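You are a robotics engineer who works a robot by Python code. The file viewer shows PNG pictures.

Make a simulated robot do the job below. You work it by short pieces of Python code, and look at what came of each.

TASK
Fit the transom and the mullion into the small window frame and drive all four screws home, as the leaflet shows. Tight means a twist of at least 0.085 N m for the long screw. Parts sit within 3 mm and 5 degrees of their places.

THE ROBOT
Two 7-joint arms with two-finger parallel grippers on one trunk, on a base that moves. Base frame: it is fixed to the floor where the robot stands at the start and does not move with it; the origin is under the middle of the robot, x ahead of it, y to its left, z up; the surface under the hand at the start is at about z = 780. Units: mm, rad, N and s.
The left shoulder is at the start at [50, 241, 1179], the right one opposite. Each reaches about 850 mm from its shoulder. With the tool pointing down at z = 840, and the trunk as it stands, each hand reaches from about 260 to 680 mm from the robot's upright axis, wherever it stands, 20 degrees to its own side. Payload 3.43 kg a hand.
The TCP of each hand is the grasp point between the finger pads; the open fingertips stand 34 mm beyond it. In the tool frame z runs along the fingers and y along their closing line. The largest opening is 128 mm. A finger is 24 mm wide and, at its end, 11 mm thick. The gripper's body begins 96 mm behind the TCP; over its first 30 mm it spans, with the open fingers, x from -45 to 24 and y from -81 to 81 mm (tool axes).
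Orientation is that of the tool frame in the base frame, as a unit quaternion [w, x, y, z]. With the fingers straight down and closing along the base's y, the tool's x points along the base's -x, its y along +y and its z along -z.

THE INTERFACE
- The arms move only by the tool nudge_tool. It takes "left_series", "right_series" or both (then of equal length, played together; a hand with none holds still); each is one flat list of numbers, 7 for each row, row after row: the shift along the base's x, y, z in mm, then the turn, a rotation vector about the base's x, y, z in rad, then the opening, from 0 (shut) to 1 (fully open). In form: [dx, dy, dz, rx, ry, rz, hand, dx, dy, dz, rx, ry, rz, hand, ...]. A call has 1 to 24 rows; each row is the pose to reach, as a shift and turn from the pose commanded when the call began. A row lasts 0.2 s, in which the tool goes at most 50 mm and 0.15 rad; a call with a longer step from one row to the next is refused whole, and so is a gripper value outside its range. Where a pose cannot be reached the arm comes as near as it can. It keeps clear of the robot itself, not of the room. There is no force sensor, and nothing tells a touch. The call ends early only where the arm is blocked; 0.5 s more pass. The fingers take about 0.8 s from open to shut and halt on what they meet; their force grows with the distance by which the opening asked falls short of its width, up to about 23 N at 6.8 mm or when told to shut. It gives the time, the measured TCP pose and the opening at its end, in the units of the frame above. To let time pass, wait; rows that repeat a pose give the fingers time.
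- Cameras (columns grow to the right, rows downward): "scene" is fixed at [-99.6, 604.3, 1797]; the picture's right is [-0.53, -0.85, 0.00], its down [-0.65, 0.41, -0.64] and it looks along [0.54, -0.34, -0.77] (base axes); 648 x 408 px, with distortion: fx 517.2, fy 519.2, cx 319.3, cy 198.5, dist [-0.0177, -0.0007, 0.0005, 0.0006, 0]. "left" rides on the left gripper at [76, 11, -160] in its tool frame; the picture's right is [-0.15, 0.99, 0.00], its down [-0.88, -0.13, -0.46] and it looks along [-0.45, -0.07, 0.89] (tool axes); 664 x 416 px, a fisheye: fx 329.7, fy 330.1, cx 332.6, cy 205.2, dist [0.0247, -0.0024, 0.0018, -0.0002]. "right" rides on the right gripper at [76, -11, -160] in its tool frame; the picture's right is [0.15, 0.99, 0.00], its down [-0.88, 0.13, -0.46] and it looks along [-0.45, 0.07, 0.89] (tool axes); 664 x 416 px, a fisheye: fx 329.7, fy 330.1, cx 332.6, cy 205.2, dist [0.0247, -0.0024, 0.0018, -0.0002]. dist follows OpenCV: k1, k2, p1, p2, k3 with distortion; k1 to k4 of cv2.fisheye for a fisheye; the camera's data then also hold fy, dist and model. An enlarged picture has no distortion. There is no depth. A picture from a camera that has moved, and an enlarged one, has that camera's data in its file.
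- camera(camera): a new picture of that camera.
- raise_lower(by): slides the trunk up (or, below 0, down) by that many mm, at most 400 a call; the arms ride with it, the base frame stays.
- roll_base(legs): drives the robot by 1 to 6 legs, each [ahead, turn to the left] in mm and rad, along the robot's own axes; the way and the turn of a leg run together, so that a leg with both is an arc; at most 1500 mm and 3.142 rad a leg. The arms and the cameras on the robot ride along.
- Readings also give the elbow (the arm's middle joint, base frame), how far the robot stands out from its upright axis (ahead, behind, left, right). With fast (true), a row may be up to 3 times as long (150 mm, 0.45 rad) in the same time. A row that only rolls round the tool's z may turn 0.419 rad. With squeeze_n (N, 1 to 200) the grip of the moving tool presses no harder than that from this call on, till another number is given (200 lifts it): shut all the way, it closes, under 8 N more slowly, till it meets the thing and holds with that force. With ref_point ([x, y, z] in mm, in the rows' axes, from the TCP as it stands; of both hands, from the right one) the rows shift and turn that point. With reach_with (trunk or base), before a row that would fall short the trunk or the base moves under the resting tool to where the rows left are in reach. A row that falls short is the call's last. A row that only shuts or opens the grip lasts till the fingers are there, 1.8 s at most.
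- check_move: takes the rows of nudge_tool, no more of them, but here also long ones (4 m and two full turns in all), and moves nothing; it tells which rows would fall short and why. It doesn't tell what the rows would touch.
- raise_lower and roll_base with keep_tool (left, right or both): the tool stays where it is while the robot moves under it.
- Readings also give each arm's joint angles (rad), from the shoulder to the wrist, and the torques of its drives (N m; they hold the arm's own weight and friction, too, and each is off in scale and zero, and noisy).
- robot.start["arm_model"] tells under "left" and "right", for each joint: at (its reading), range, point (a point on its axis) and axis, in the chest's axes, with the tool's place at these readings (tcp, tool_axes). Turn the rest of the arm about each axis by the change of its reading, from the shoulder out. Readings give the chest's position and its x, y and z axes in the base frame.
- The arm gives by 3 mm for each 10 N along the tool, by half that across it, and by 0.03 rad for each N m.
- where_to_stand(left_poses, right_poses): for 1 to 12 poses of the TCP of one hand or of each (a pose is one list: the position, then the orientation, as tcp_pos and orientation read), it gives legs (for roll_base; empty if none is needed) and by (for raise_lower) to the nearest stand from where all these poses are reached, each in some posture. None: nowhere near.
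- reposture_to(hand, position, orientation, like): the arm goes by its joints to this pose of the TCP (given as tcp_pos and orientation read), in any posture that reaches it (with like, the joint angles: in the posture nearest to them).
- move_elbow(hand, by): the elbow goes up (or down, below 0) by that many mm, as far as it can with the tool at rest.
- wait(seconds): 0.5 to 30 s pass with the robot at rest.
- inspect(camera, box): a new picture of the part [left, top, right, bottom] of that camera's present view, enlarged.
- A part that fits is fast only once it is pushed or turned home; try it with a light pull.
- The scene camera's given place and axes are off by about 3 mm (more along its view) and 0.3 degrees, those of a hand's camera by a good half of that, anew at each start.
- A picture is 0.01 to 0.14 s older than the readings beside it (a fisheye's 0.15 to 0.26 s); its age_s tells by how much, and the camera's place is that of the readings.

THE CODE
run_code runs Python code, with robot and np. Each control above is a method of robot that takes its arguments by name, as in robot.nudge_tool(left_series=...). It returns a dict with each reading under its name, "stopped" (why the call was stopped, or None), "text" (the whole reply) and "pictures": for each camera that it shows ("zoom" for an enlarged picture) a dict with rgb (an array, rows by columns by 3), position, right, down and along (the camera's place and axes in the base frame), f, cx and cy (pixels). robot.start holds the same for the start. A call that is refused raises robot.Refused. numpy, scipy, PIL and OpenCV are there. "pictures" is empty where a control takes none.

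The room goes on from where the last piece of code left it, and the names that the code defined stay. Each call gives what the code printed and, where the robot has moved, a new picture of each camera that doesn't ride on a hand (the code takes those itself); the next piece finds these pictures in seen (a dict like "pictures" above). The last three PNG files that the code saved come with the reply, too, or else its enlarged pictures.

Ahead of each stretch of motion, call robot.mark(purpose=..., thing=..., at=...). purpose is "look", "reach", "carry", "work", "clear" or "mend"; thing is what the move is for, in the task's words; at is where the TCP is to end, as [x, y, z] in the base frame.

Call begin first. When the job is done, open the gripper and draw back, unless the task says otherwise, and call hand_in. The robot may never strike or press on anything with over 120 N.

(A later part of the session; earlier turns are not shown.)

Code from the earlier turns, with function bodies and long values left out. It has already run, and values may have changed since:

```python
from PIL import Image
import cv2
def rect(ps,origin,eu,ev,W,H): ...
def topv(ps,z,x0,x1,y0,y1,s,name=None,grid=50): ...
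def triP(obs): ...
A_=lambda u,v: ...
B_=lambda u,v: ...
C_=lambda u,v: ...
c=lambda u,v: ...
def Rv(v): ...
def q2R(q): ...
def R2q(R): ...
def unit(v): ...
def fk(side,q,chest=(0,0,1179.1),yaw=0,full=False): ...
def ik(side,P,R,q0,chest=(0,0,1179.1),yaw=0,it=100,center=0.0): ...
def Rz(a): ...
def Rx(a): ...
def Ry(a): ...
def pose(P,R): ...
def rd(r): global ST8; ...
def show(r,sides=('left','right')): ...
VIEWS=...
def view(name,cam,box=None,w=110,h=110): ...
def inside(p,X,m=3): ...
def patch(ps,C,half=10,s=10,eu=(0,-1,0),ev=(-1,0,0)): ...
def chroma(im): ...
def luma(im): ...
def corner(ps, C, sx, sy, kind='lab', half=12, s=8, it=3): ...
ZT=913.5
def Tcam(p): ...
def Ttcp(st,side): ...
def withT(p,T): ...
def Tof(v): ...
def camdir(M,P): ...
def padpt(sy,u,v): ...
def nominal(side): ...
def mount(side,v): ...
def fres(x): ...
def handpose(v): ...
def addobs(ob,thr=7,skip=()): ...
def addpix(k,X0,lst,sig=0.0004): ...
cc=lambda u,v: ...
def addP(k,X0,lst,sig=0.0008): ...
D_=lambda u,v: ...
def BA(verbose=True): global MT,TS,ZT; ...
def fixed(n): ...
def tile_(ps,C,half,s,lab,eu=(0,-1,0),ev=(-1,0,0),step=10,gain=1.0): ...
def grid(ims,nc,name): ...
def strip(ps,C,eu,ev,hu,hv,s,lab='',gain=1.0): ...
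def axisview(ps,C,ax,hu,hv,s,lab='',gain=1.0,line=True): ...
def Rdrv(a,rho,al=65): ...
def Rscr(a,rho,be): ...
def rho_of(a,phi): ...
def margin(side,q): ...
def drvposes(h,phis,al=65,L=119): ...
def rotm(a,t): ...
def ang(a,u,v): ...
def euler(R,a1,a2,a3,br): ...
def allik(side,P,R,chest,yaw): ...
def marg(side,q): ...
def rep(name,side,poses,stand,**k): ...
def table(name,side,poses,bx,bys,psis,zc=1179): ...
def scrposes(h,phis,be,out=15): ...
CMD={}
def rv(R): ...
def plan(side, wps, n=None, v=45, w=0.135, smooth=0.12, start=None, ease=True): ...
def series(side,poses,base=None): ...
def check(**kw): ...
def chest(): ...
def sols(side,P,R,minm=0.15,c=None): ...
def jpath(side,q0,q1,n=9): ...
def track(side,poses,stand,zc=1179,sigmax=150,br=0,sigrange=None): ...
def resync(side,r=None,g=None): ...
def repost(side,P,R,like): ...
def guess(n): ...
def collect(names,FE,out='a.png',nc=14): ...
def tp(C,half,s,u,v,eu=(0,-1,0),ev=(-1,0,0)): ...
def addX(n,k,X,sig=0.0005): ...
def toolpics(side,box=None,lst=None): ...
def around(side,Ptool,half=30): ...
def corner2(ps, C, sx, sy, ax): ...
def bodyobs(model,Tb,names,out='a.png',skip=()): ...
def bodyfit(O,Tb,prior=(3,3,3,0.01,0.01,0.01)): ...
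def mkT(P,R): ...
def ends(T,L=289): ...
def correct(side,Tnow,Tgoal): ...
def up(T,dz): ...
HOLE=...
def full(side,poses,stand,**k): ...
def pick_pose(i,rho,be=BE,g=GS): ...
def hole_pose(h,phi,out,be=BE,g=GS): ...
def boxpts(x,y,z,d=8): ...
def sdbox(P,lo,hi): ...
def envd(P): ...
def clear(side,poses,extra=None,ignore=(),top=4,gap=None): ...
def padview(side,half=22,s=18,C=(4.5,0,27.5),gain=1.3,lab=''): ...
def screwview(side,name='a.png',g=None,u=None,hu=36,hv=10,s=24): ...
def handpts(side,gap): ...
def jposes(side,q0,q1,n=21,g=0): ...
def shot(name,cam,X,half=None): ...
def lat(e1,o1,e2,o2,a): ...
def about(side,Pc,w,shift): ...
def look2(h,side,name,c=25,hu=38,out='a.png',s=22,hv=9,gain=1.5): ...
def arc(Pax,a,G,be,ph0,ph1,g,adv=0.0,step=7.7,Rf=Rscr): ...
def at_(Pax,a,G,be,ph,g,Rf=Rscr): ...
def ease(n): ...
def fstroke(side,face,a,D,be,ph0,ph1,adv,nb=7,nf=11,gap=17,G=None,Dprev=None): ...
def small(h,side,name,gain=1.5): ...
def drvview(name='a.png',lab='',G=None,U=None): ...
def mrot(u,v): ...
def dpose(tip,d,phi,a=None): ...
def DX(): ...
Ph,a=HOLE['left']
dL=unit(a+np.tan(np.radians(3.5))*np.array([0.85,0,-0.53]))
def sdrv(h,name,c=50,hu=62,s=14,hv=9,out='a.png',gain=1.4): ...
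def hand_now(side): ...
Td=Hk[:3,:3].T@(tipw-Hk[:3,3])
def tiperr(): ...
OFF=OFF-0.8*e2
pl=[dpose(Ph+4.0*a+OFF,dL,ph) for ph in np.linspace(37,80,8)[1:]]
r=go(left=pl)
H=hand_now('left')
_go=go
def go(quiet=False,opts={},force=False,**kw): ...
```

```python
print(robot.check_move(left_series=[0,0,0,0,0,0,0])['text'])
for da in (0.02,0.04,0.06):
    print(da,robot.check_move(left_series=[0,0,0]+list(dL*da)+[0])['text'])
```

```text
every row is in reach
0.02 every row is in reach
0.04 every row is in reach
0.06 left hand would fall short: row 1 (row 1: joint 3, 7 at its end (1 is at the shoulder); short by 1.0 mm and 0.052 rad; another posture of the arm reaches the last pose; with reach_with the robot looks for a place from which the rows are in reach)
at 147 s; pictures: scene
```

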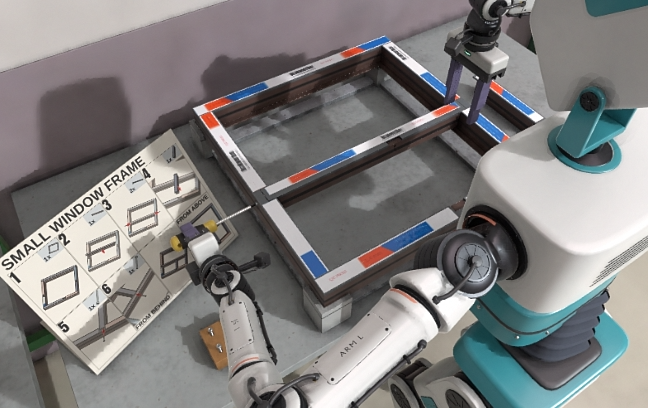

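```python
CMD['left']=list(dpose(Ph+4.0*a+OFF,dL,64.7))
robot.mark(purpose='mend',thing='screwdriver (posture for a longer stroke)',at=[575,512,920])
pl=[dpose(Ph+k*a+OFF,dL,ph) for k,ph in ((-1,63.5),(-7.5,63))]+[dpose(Ph-8.5*a+OFF,dL,ph) for ph in np.linspace(63,22,7)[1:]]
r=go(left=pl); print(tiperr())
```

```text
left t 149.0 pos [572.3, 507.5, 921.6] err [-0.2 -0.4  1. ] [-0.0071  0.0057 -0.0011] gap 32.5 q [1.449, 1.435, -1.548, 1.613, 1.499, -1.091, 1.85] tq [6.87, 1.58, 8.47, 0.64, -0.01, 0.71, -0.16] elbow [188.9, 547.9, 1172.4] chest [75.3, 0.0, 1176.4]
[-0.3432 -0.8771  1.3436]
at 149 s; pictures: scene
```

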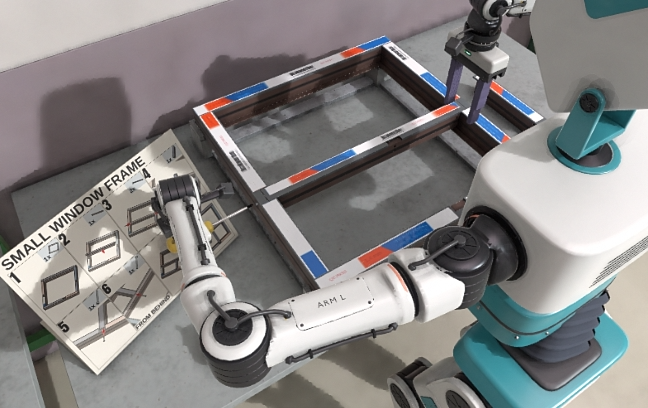

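```python
for ph in (-10,22,60,85):
    P,R,_=dpose(Ph+OFF,dL,ph); print(ph)
    for q,m,sg in sols('left',P,R,0.05):
        if q[5]<0 and q[1]<1.57 and round(sg) in (-96,-108,-120,-132,-144): print('  ',round(sg),np.round(q,2),np.round(fk('left',q,*chest(),True)[2][3]))
```

```text
-10
   -120 [ 1.19  0.85 -0.81  0.9   1.11 -1.93  1.6 ] [ 330.  464. 1108.]
   -108 [ 1.3   0.9  -1.09  0.9   1.3  -1.84  1.63] [ 327.  473. 1130.]
   -96 [ 1.44  0.93 -1.39  0.9   1.5  -1.75  1.65] [ 325.  478. 1153.]
22
   -144 [ 0.4   0.81  0.18  1.64  0.82 -1.76  1.59] [225. 467. 988.]
   -132 [ 0.37  0.95  0.05  1.64  0.97 -1.64  1.69] [ 208.  495. 1017.]
   -120 [ 0.38  1.11 -0.1   1.64  1.11 -1.5   1.77] [ 195.  517. 1053.]
   -108 [ 0.46  1.25 -0.32  1.64  1.25 -1.36  1.83] [ 188.  534. 1093.]
   -96 [ 0.77  1.38 -0.77  1.64  1.37 -1.21  1.87] [ 185.  543. 1135.]
60
   -144 [-0.2   0.55  0.58  1.94  0.92 -0.98  1.32] [ 90. 414. 920.]
   -132 [-0.31  0.7   0.52  1.94  0.96 -0.84  1.45] [ 71. 448. 951.]
   -120 [-0.43  0.85  0.48  1.94  0.96 -0.69  1.6 ] [ 60. 480. 989.]
   -108 [-0.55  1.    0.46  1.94  0.94 -0.55  1.77] [  56.  507. 1031.]
   -96 [-0.72  1.15  0.48  1.94  0.84 -0.41  2.01] [  62.  528. 1076.]
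85
   -144 [-0.31  0.38  0.58  1.78  1.62 -0.49  0.47] [ 56. 367. 901.]
   -132 [-0.4   0.52  0.48  1.78  1.8  -0.33  0.42] [ 39. 404. 926.]
   -120 [-0.48  0.67  0.39  1.78  2.2  -0.18  0.14] [ 32. 439. 956.]
   -96 [-0.62  0.97  0.23  1.78 -1.98 -0.24 -1.72] [  42.  500. 1026.]
at 149 s; pictures: none, as the robot has not moved
```

```python
r=robot.move_elbow(hand='left',by=-160); rd(r); show(r,('left',)); print(tiperr())
seq=[dpose(Ph+OFF,dL,p_) for p_ in list(np.linspace(22,86,10))+list(np.linspace(86,-10,8))[1:]+list(np.linspace(-10,86,8))[1:]]; check(left=seq)
e2=sdrv('left','S30',c=10,hu=18,s=40,hv=7); H=hand_now('left'); print('tip',H[:3,:3]@Td+H[:3,3]-Ph); ps=drvview('b.png')
```

```text
t 151.6 stopped None base [75.5, 3.5, -0.002] chest [75.4, -0.0, 1180.1]
left [572.0, 507.6, 921.2] [-0.122, 0.723, -0.663, 0.148] gap 32.5 q [0.368, 0.946, 0.075, 1.613, 0.969, -1.641, 1.655] tq [7.84, 8.6, 6.31, 4.89, -0.07, 0.52, -0.08] elbow [213.0, 494.0, 1019.3]
[-0.7478 -0.5888  0.9211]
every row is in reach
tip [-0.8841  7.6925  2.4825]
at 152 s; pictures: scene, a.png, b.png
```

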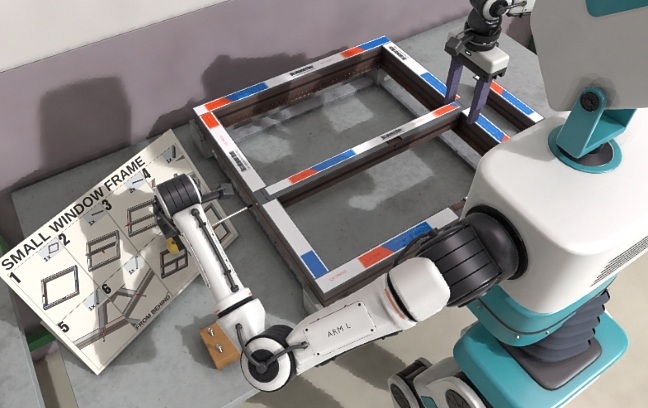

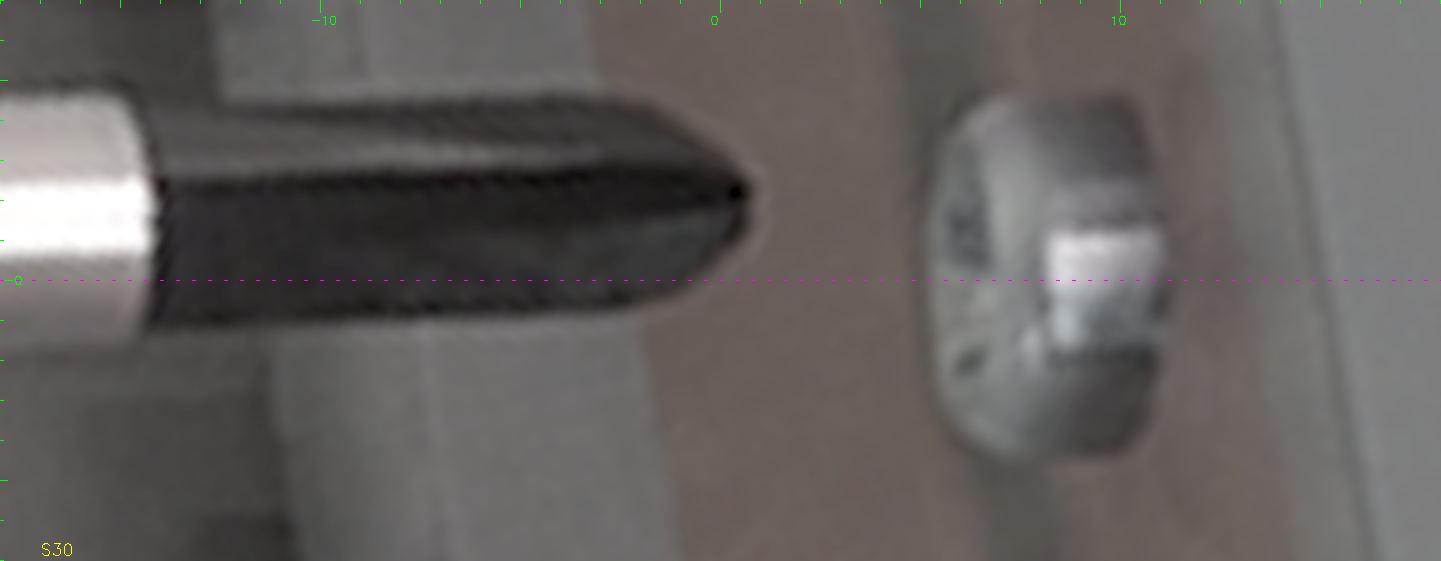

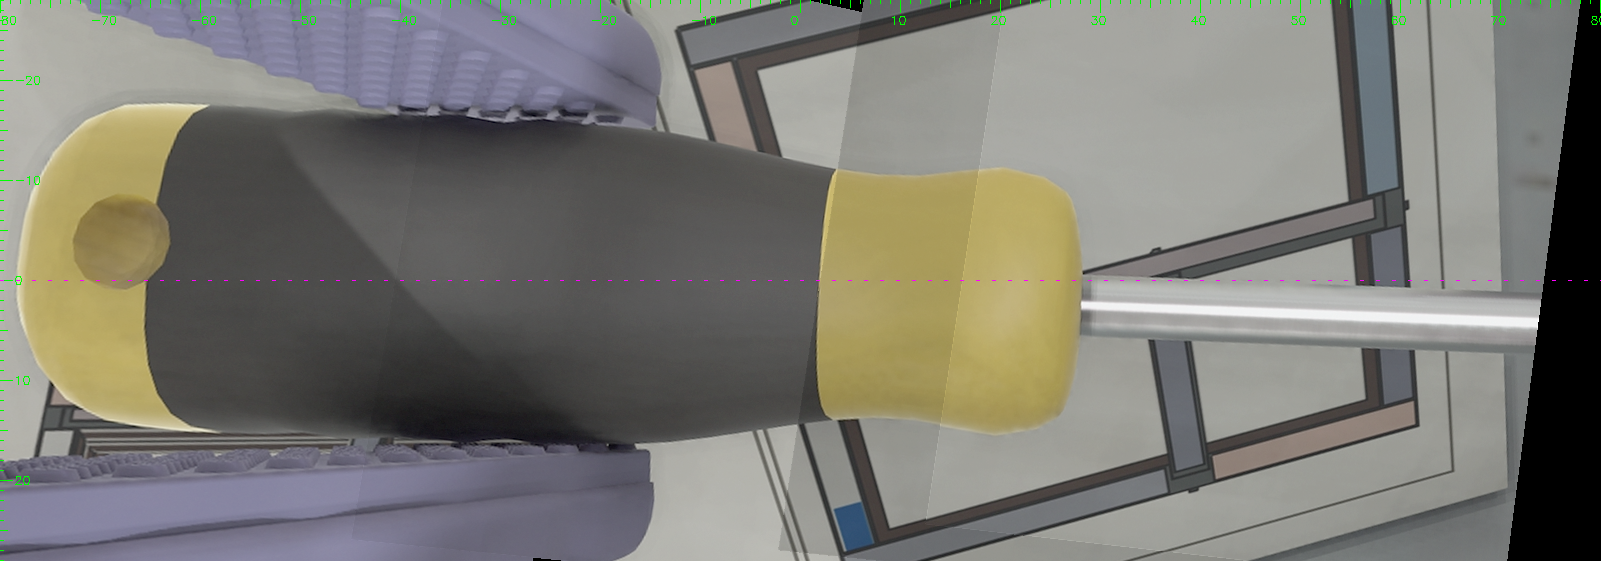

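```python
e2=sdrv('left','S31',c=10,hu=20,s=30,hv=9,out='a.png')
ps=drvview('b.png','now')
H=hand_now('left'); print(H[:3,3], H[:3,:3]@Td+H[:3,3]-Ph, tiperr(), e2)
print(ST8)
p=robot.camera(camera='scene')['pictures']['scene']; Image.fromarray(p['rgb']).resize((1296,816),Image.LANCZOS).save('c.png')
```

```text
[572.0611 507.4585 920.7689] [-0.8841  7.6925  2.4825] [-0.7478 -0.5888  0.9211] [-0.7934 -0.001  -0.6087]
{'stopped': None, 't': 151.6, 'left_tcp_pos': [572.0, 507.6, 921.2], 'left_orientation': [-0.122, 0.723, -0.663, 0.148], 'left_finger_gap': 32.5, 'left_joint angles': [0.368, 0.946, 0.075, 1.613, 0.969, -1.641, 1.655], 'left_joint torques': [7.84, 8.6, 6.31, 4.89, -0.07, 0.52, -0.08], 'left_elbow': [213.0, 494.0, 1019.3], 'right_tcp_pos': [480.0, -129.7, 1060.1], 'right_orientation': [0.001, 0.708, 0.706, -0.001], 'right_finger_gap': 63.9, 'right_joint angles': [1.957, 0.63, -1.653, 1.89, -1.23, 1.614, -0.312], 'right_joint torques': [11.55, -0.53, 7.03, -1.63, 0.0, -0.16, 0.13], 'right_elbow': [370.3, -408.0, 1276.2], 'trunk travel left (down, up)': [-350.0, 51.0], 'robot x, y, heading': [75.5, 3.5, -0.002], 'stands out': [536.0, 280.0, 568.0, 467.0], 'chest position': [75.4, -0.0, 1180.1], 'chest axes': [[1.0, 0.0001, -0.0002], [-0.0001, 1.0, 0.0], [0.0002, 0.0, 1.0]]}
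at 152 s; pictures: a.png, b.png, c.png
```

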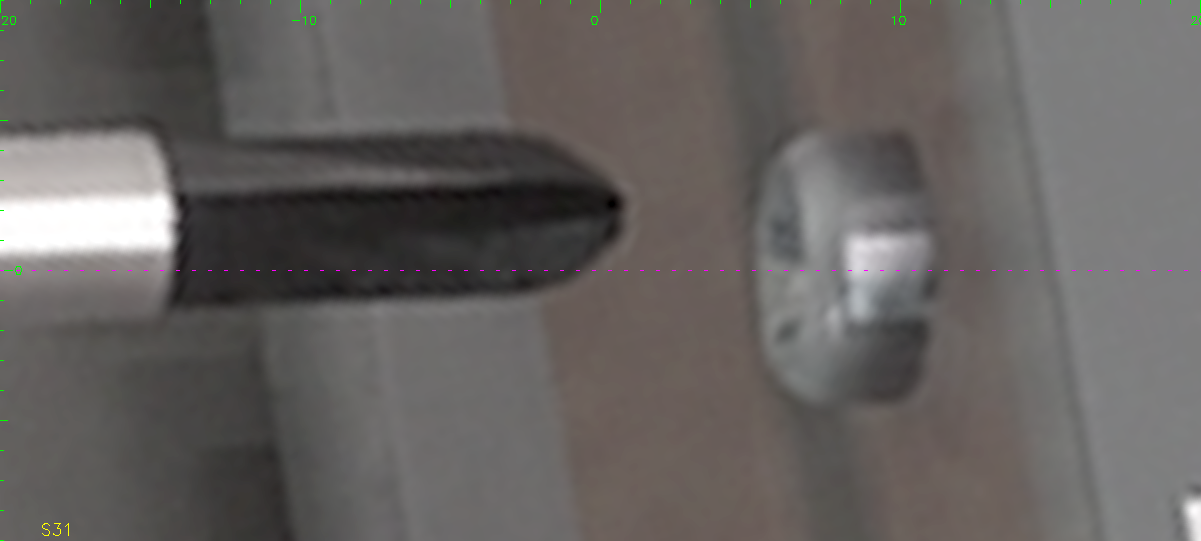

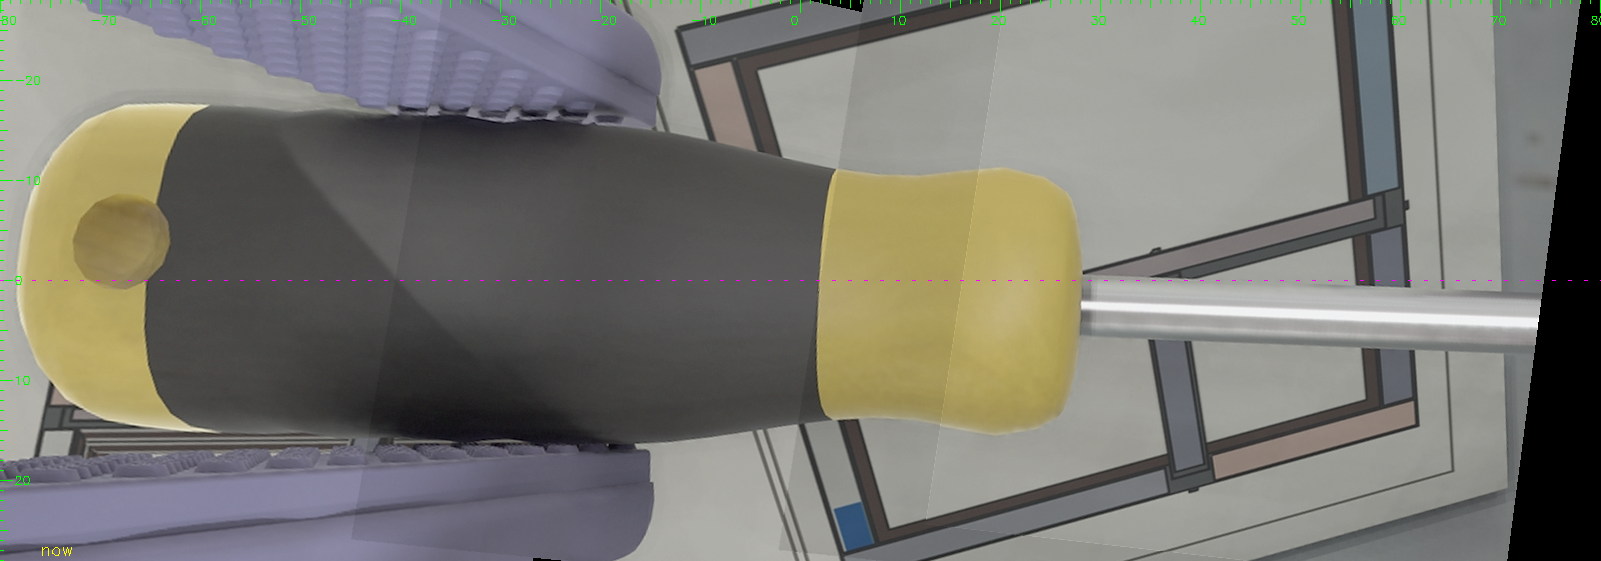

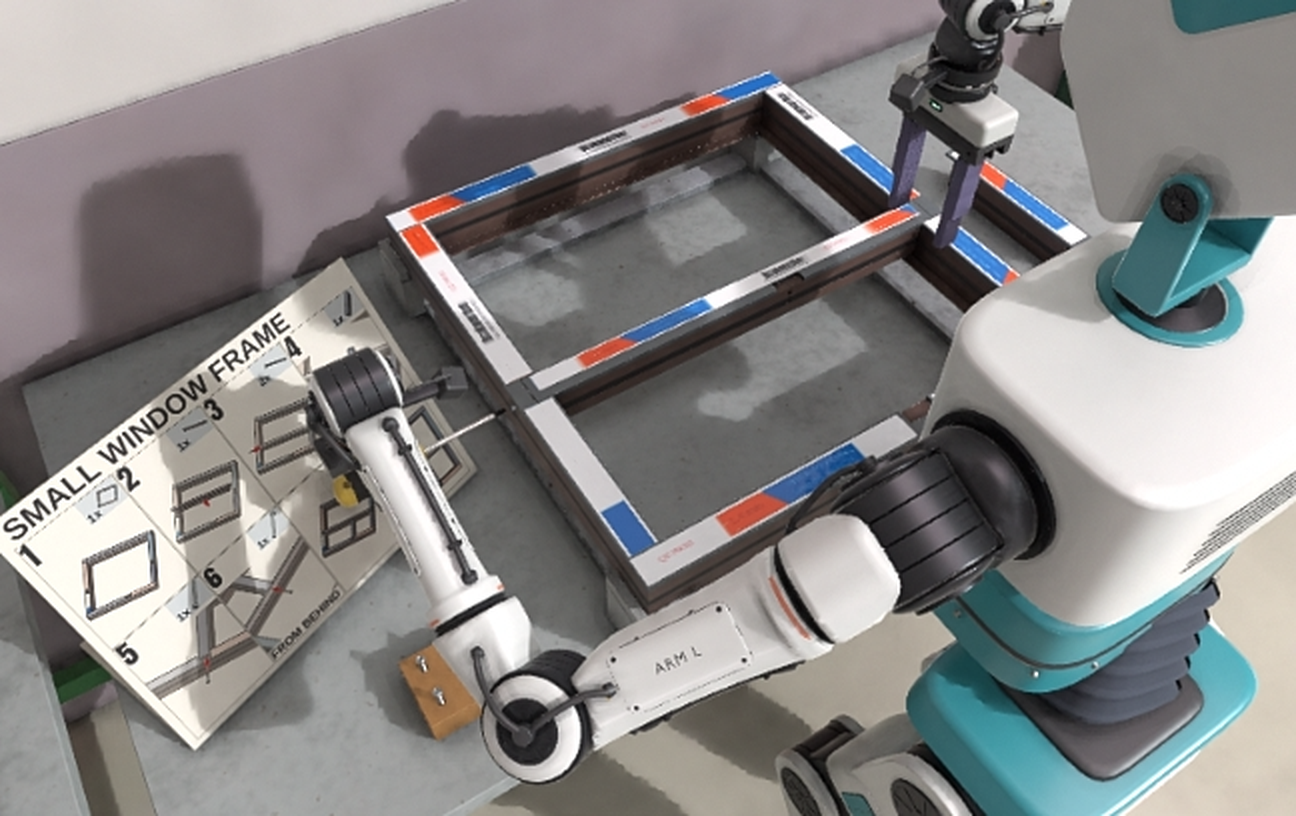

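```python
Td=np.array([160.8,6.8,32.6]); Ud=unit([0.9970,0.041,0.0655])
OFF=np.array([1.2,0,-0.4])
wp=dpose(Ph-6.5*a+OFF,dL,46)
robot.mark(purpose='work',thing='left screw, with the screwdriver',at=[float(v) for v in wp[0]])
P0=Ph-8.5*a
rows=[dpose(Ph-(8.5-2*s)*a+OFF+np.array([0,0,1.5])*(1-s),dL,22+24*s) for s in ease(4)]
r=go(left=rows)
e2=sdrv('left','S32',c=10,hu=20,s=30,hv=9,out='a.png')
H=hand_now('left'); print(H[:3,:3]@Td+H[:3,3]-Ph, tiperr(), e2)
```

```text
left t 152.8 pos [566.1, 505.6, 914.8] err [-0.4  0.4  1.2] [-0.004   0.0091  0.0025] gap 32.5 q [-0.094, 0.77, 0.463, 1.878, 0.909, -1.222, 1.525] tq [5.37, 8.54, 5.76, 5.2, 0.04, 1.14, -0.07] elbow [124.6, 463.5, 958.7] chest [75.4, 0.1, 1180.1]
[0.492  7.4409 0.8731] [-0.7002  0.9409  1.2731] [-0.7934 -0.001  -0.6087]
at 153 s; pictures: scene, a.png
```

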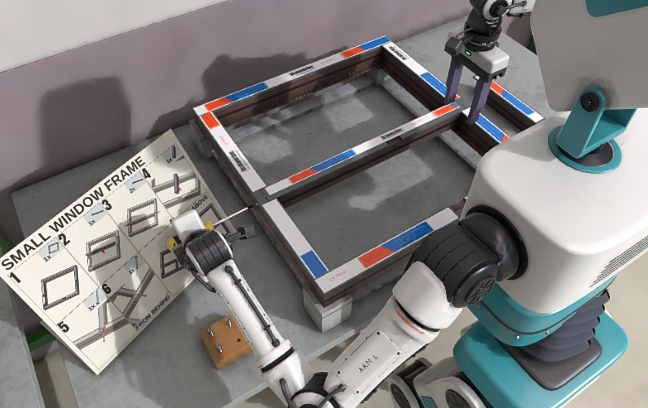

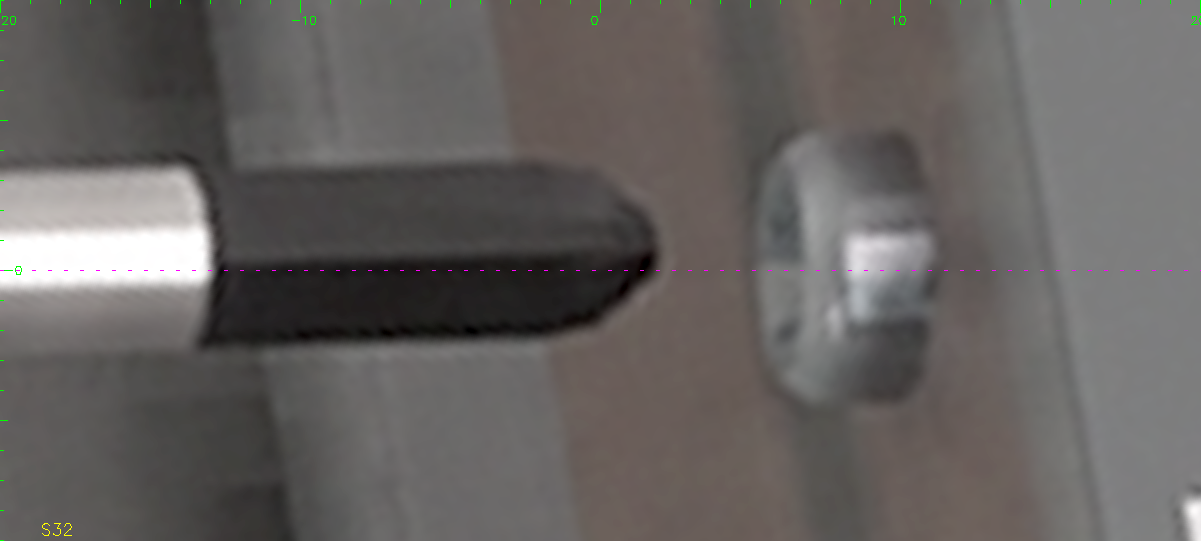

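```python
OFF=np.array([1.1,0,-1.0])
robot.mark(purpose='work',thing='left screw, with the screwdriver',at=[float(v) for v in dpose(Ph+4*a+OFF,dL,54)[0]])
rows=[dpose(Ph+k*a+OFF,dL,ph) for k,ph in [(-3,47),(0,48),(2.5,51),(4,54)]]
r=go(left=rows)
e2=sdrv('left','S33',c=10,hu=20,s=30,hv=9,out='a.png')
H=hand_now('left'); print(H[:3,:3]@Td+H[:3,3]-Ph, tiperr(), e2)
```

```text
left t 154.1 pos [562.0, 500.0, 912.4] err [-2.4  5.3  1.7] [0.0099 0.0025 0.0085] gap 32.5 q [-0.182, 0.658, 0.525, 1.941, 0.878, -1.066, 1.45] tq [3.82, 5.48, 1.28, 8.59, 2.08, 0.89, -0.1] elbow [96.8, 440.4, 941.4] chest [74.1, 0.9, 1179.6]
[ 0.4516  2.0955 -0.6244] [-0.6532  6.0955  0.3756] [-0.7934 -0.001  -0.6087]
at 154 s; pictures: scene, a.png
```

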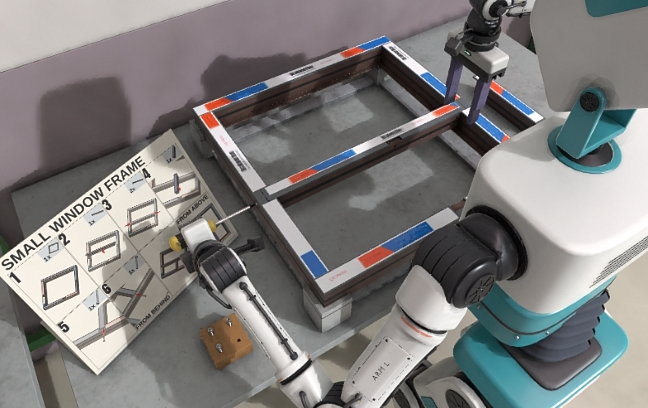

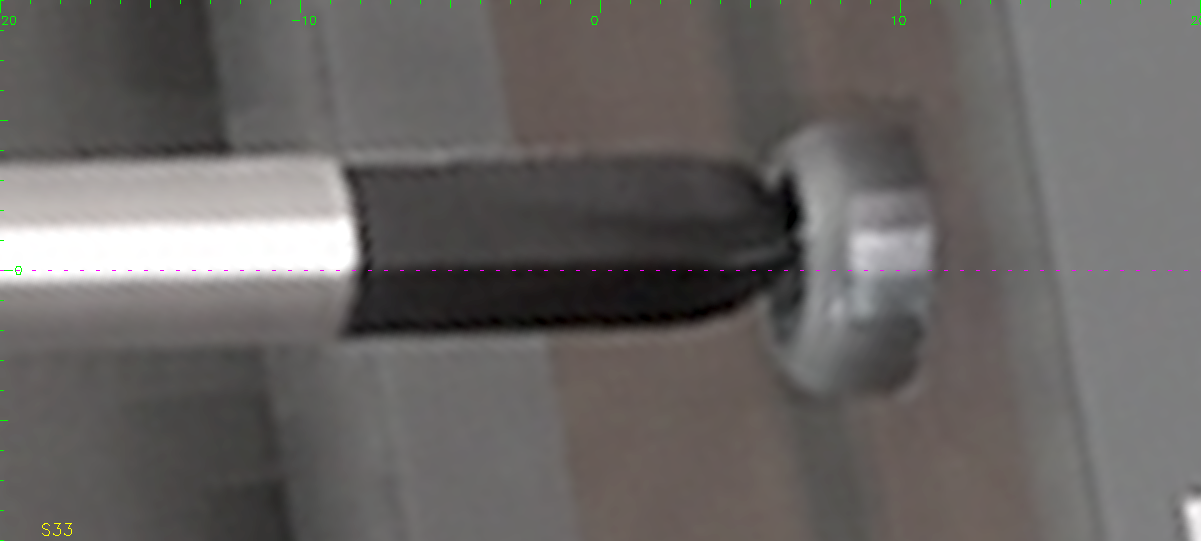

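```python
e1p=np.array([0.609,0,-0.793])
OFF0=OFF.copy(); OFF=OFF0-1.6*e1p+0.6*e2
rows=[dpose(Ph+4*a+OFF0+(OFF-OFF0)*f,dL,ph) for f,ph in [(0.8,57),(1.1,61),(1,66)]]
robot.mark(purpose='work',thing='left screw, with the screwdriver',at=[float(v) for v in rows[-1][0]])
r=go(left=rows)
e2=sdrv('left','S34',c=10,hu=20,s=30,hv=9,out='a.png')
H=hand_now('left'); print(H[:3,:3]@Td+H[:3,3]-Ph, tiperr(), OFF)
```

```text
left t 155.1 pos [560.5, 498.4, 908.6] err [-0.1  3.7  1. ] [ 0.0037 -0.001   0.0074] gap 32.3 q [-0.274, 0.522, 0.576, 1.934, 0.979, -0.801, 1.23] tq [3.16, 6.01, 2.5, 8.44, 1.22, 0.84, -0.12] elbow [71.8, 404.2, 921.3] chest [74.2, 0.5, 1179.6]
[-0.5349  0.0615 -0.2932] [-0.1893  4.0621 -0.1968] [-0.3504 -0.0006 -0.0964]
at 155 s; pictures: scene, a.png
```

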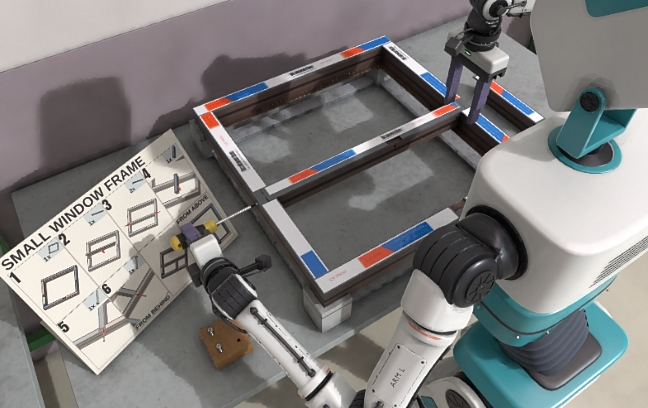

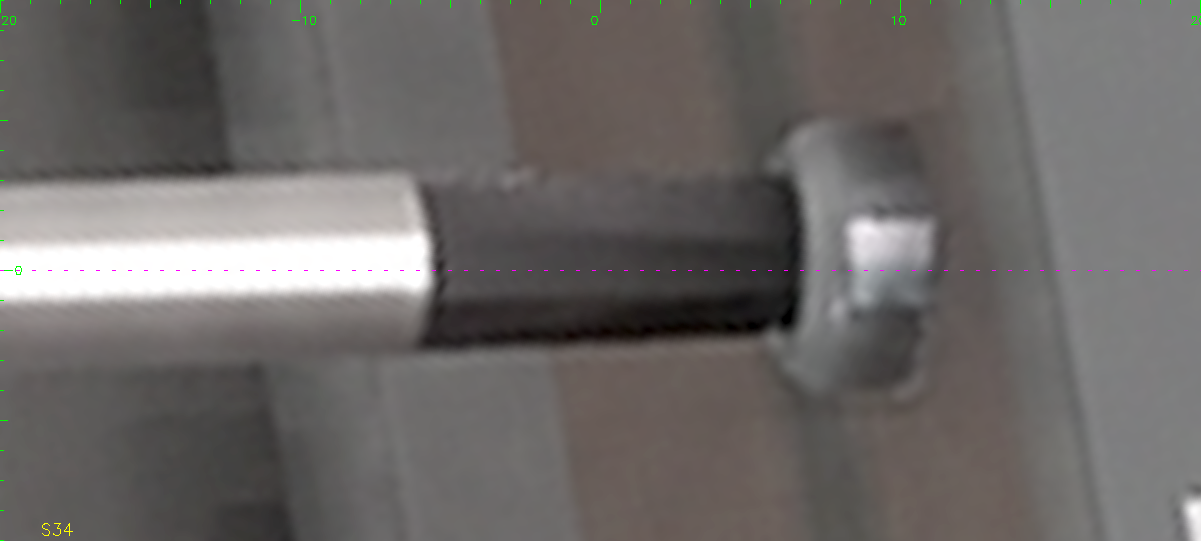

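```python
rows=[dpose(Ph+4.5*a+OFF,dL,66+20*s) for s in ease(4)]
robot.mark(purpose='work',thing='left screw, with the screwdriver',at=[float(v) for v in rows[-1][0]])
r=go(left=rows)
e2=sdrv('left','S35',c=10,hu=20,s=30,hv=9,out='a.png')
H=hand_now('left'); print(H[:3,:3]@Td+H[:3,3]-Ph, tiperr(), OFF)
ps=drvview('b.png','86')
```

```text
left t 156.2 pos [557.2, 498.4, 900.6] err [-1.5  4.1  0.4] [0.0031 0.0032 0.0098] gap 32.3 q [-0.314, 0.377, 0.567, 1.777, 1.66, -0.466, 0.41] tq [2.83, 5.7, 0.94, 9.71, 0.79, -1.11, 0.05] elbow [54.2, 366.6, 904.4] chest [74.3, 0.7, 1179.2]
[-0.2514  0.328  -0.0954] [0.0936 4.8286 0.001 ] [-0.3504 -0.0006 -0.0964]
at 156 s; pictures: scene, a.png, b.png
```

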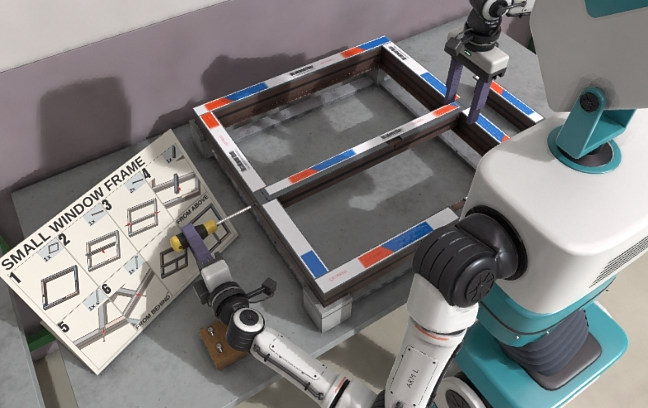

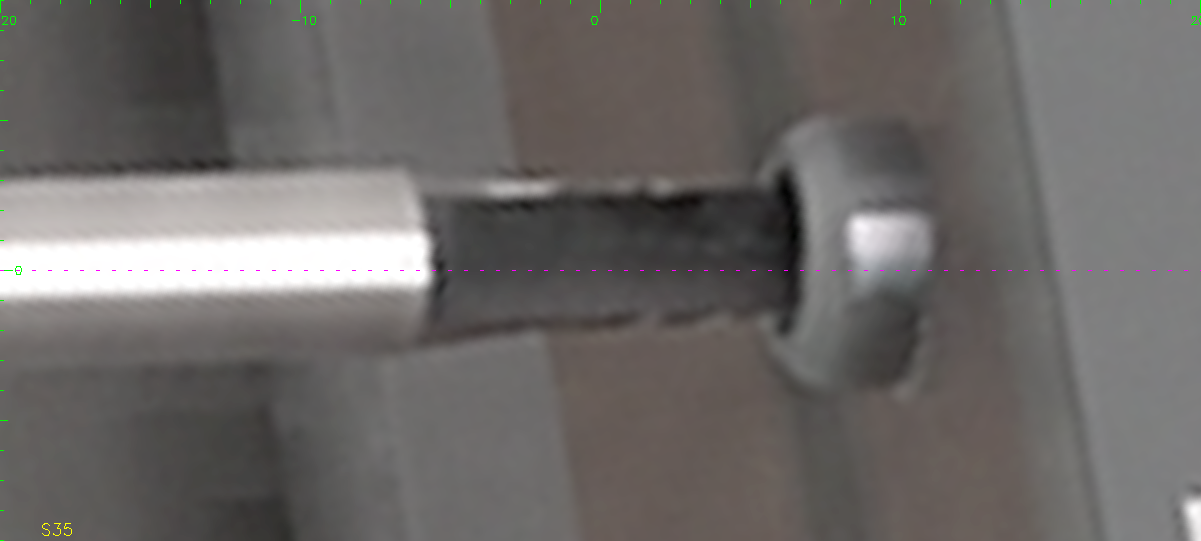

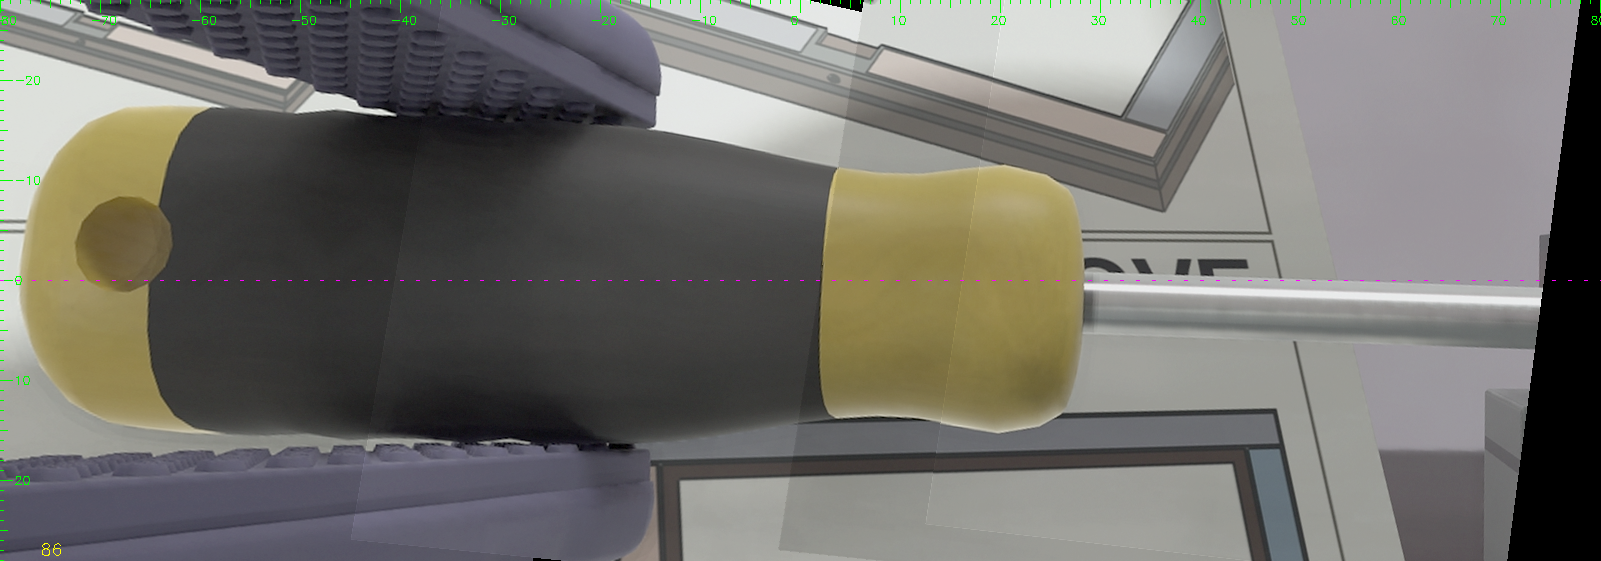

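```python
Td=np.array([160.8,6.5,33.4]); HOLE['left']=(np.array([590.2,337.4,893.4]),HOLE['left'][1]); Ph,a=HOLE['left']; OFF=np.zeros(3)
def dback(Ph,a,d,ph1,ph0,kin=4.5,kout=-4.0,nb=10,off=np.zeros(3),pf=None):
    pf=pf or dpose
    rows=[pf(Ph+(kout+1.5)*a+off,d,ph1-2),pf(Ph+kout*a+off,d,ph1-4)]
    rows+=[pf(Ph+kout*a+off,d,ph1-4+(ph0-2-ph1+4)*s) for s in ease(nb)]
    rows+=[pf(Ph+(kout+kin)/2*a+off,d,ph0),pf(Ph+kin*a+off,d,ph0+3)]
    return rows
rows=dback(Ph,a,dL,86,-10)
clear('left',rows,extra=DX(),ignore=(('shaft','railL'),),gap=33)
robot.mark(purpose='work',thing='left screw, with the screwdriver',at=[float(v) for v in rows[-1][0]])
c=check(left=rows) if False else None
c=robot.check_move(left_series=series('left',rows)); print(c['text'])
```

```text
[((10.1, 10), ('finger', 'leaflet')), ((13.6, 0), ('body', 'scr1')), ((13.6, 11), ('body', 'leaflet')), ((17.7, 1), ('handle', 'leaflet'))]
every row is in reach
at 156 s; pictures: scene
```

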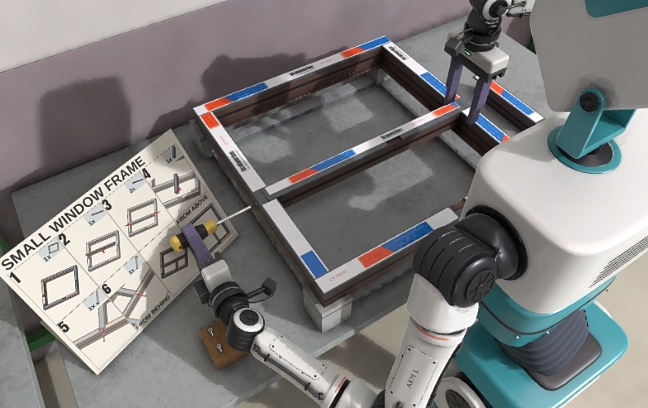

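```python
r=go(left=rows,opts=dict(fast=True))
e2=sdrv('left','S36',c=10,hu=20,s=30,hv=9,out='a.png')
H=hand_now('left'); print(H[:3,:3]@Td+H[:3,3]-Ph, tiperr(), OFF)
```

```text
left t 159.6 pos [581.6, 499.9, 923.0] err [-2.6  5.1  1.7] [0.0073 0.0048 0.0086] gap 32.5 q [1.04, 0.822, -0.532, 1.009, 0.932, -1.984, 1.585] tq [10.56, 0.22, 5.06, 6.21, 2.02, -0.67, -0.3] elbow [321.7, 461.5, 1083.6] chest [75.0, 0.6, 1179.1]
[-1.111   0.5678 -0.3824] [-1.1164  5.0678 -0.3824] [0. 0. 0.]
at 160 s; pictures: scene, a.png
```

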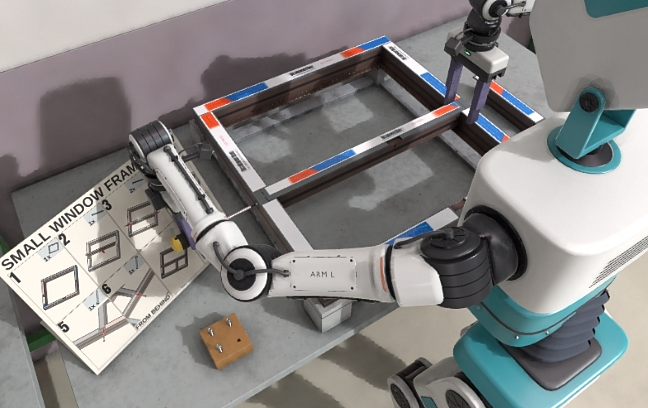

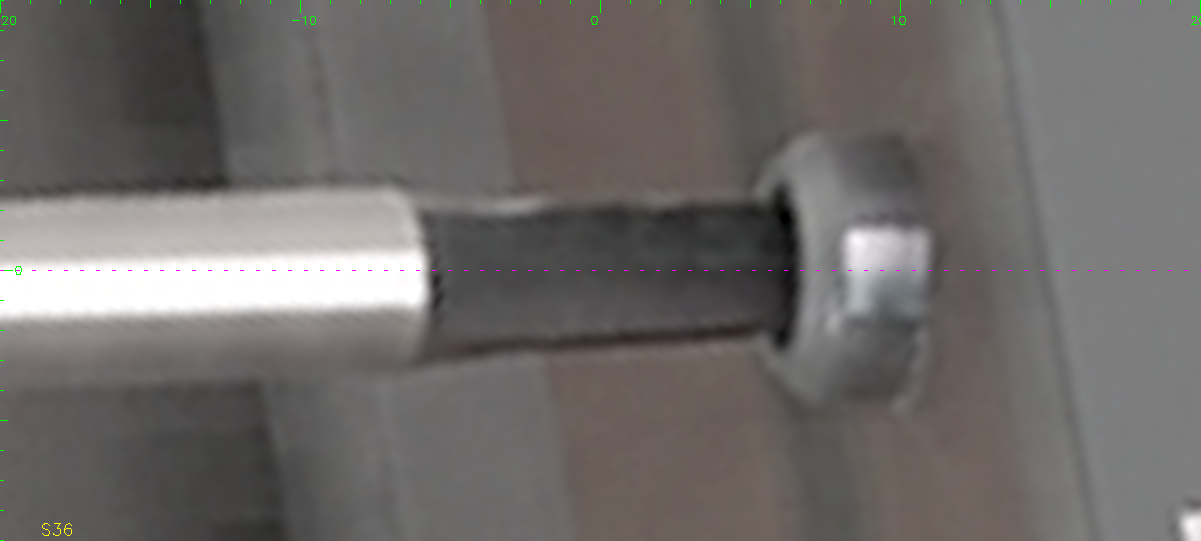

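```python
rows=[dpose(Ph+4.5*a+OFF,dL,-7+50*s) for s in ease(7)]
robot.mark(purpose='work',thing='left screw, with the screwdriver',at=[float(v) for v in rows[-1][0]])
r=go(left=rows)
e2=sdrv('left','S37',c=10,hu=20,s=30,hv=9,out='a.png')
H=hand_now('left'); print(H[:3,:3]@Td+H[:3,3]-Ph, tiperr(), OFF)
ps=drvview('b.png','43')
```

```text
left t 161.4 pos [565.2, 498.9, 914.4] err [-0.7  4.9 -0.8] [0.0118 0.011  0.0068] gap 32.0 q [-0.271, 1.121, 0.33, 1.892, 1.033, -1.0, 1.81] tq [5.43, 7.53, 5.22, 9.14, 2.28, 2.35, -0.06] elbow [107.8, 523.1, 1048.8] chest [75.9, 1.3, 1180.6]
[ 0.0638  0.7817 -1.8928] [ 0.0584  5.2817 -1.8928] [0. 0. 0.]
at 161 s; pictures: scene, a.png, b.png
```

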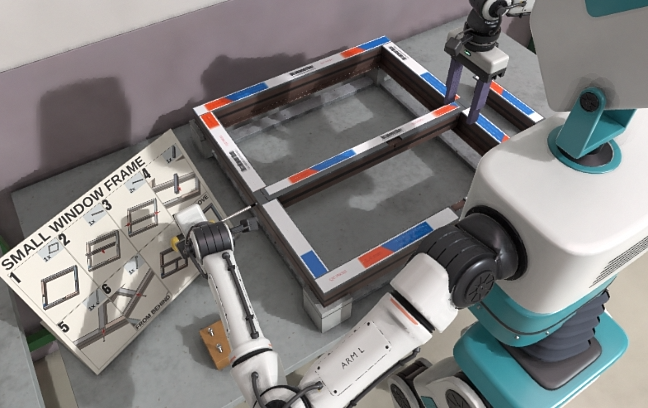

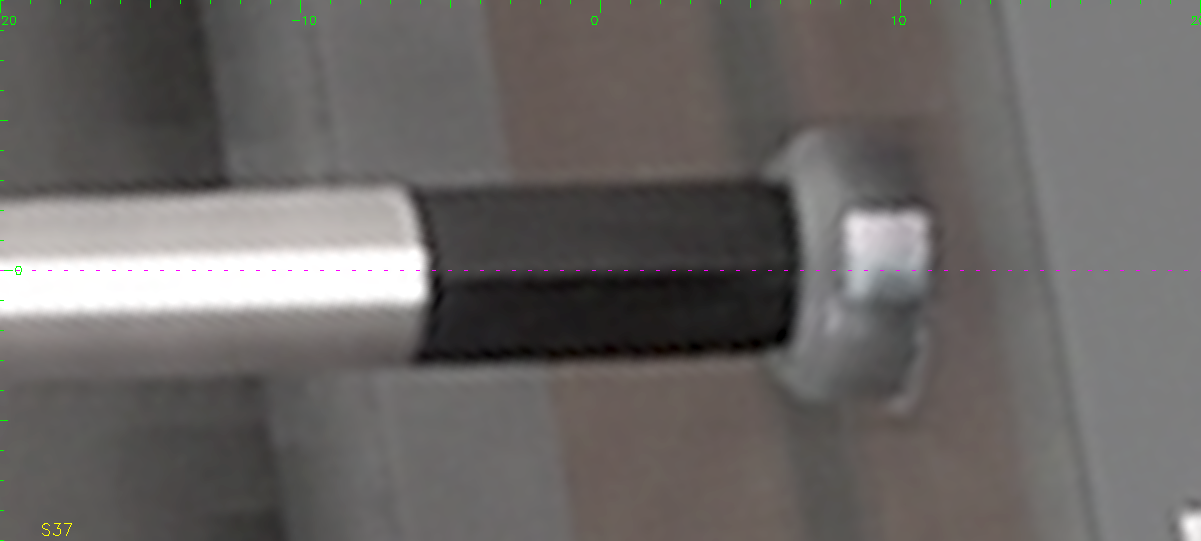

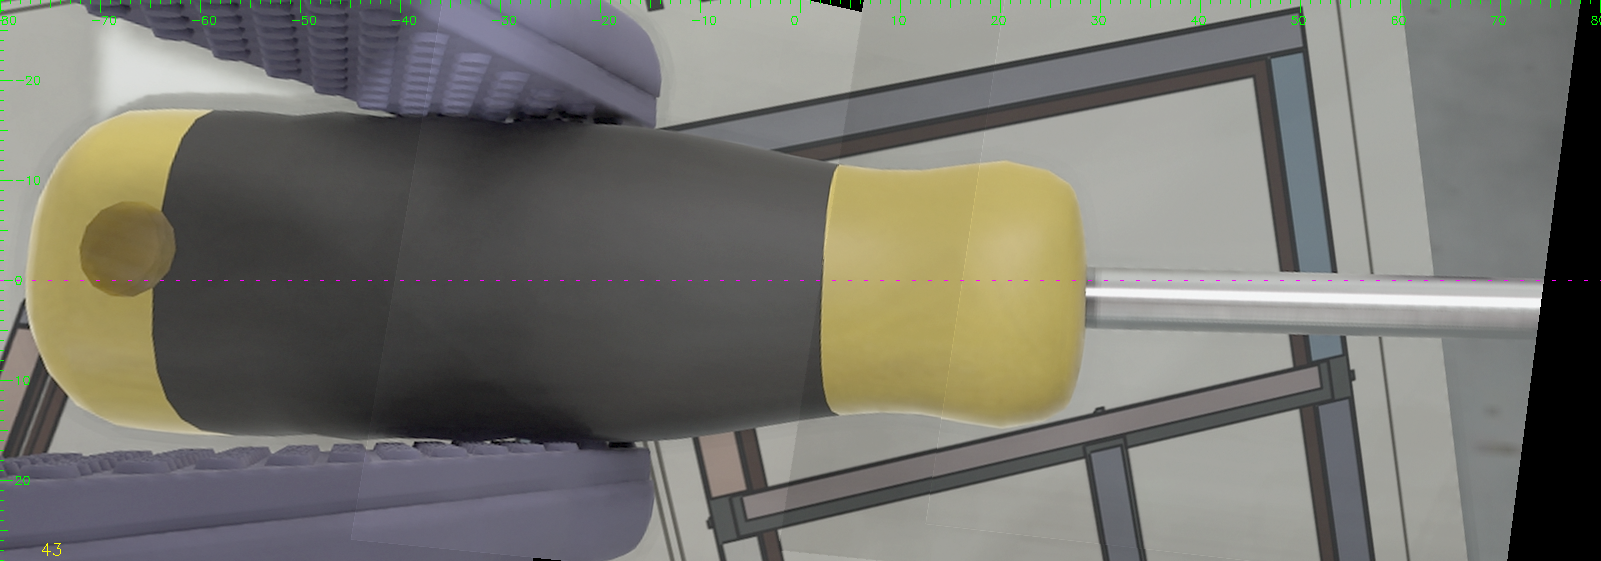

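```python
Ph0=np.array([589.6,337.6,893.4])
def rawstrip(name,C,ax,hu,hv,s):
    ps=fixed(name); d=unit(C-ps[0]['position']); ev=unit(np.cross(d,ax)); return rect(ps,C-hu*ax-hv*ev,ax/s,ev/s,int(2*hu*s)+1,int(2*hv*s)+1)
names=[n for n in VIEWS if n[0]=='S' and n[1:].isdigit() and int(n[1:])>=18]
print(names)
ims=[]
for n in names:
    try:
        im=rawstrip(n,Ph0-2*a,a,8,8,28); im=(255*(im/255.)**(1/1.5)).astype(np.uint8).copy(); cv2.putText(im,n,(4,18),0,0.6,(255,255,0),1)
        for k in (-2,0,2,4): cv2.line(im,(int((8+k)*28),0),(int((8+k)*28),40),(0,255,0),1)
        ims.append(im)
    except Exception as e: print(n,e)
grid(ims[-16:],4,'a.png')
```

```text
['S18', 'S19', 'S25', 'S26', 'S27', 'S28', 'S29', 'S30', 'S31', 'S32', 'S33', 'S34', 'S35', 'S36', 'S37']
at 161 s; pictures: a.png
```

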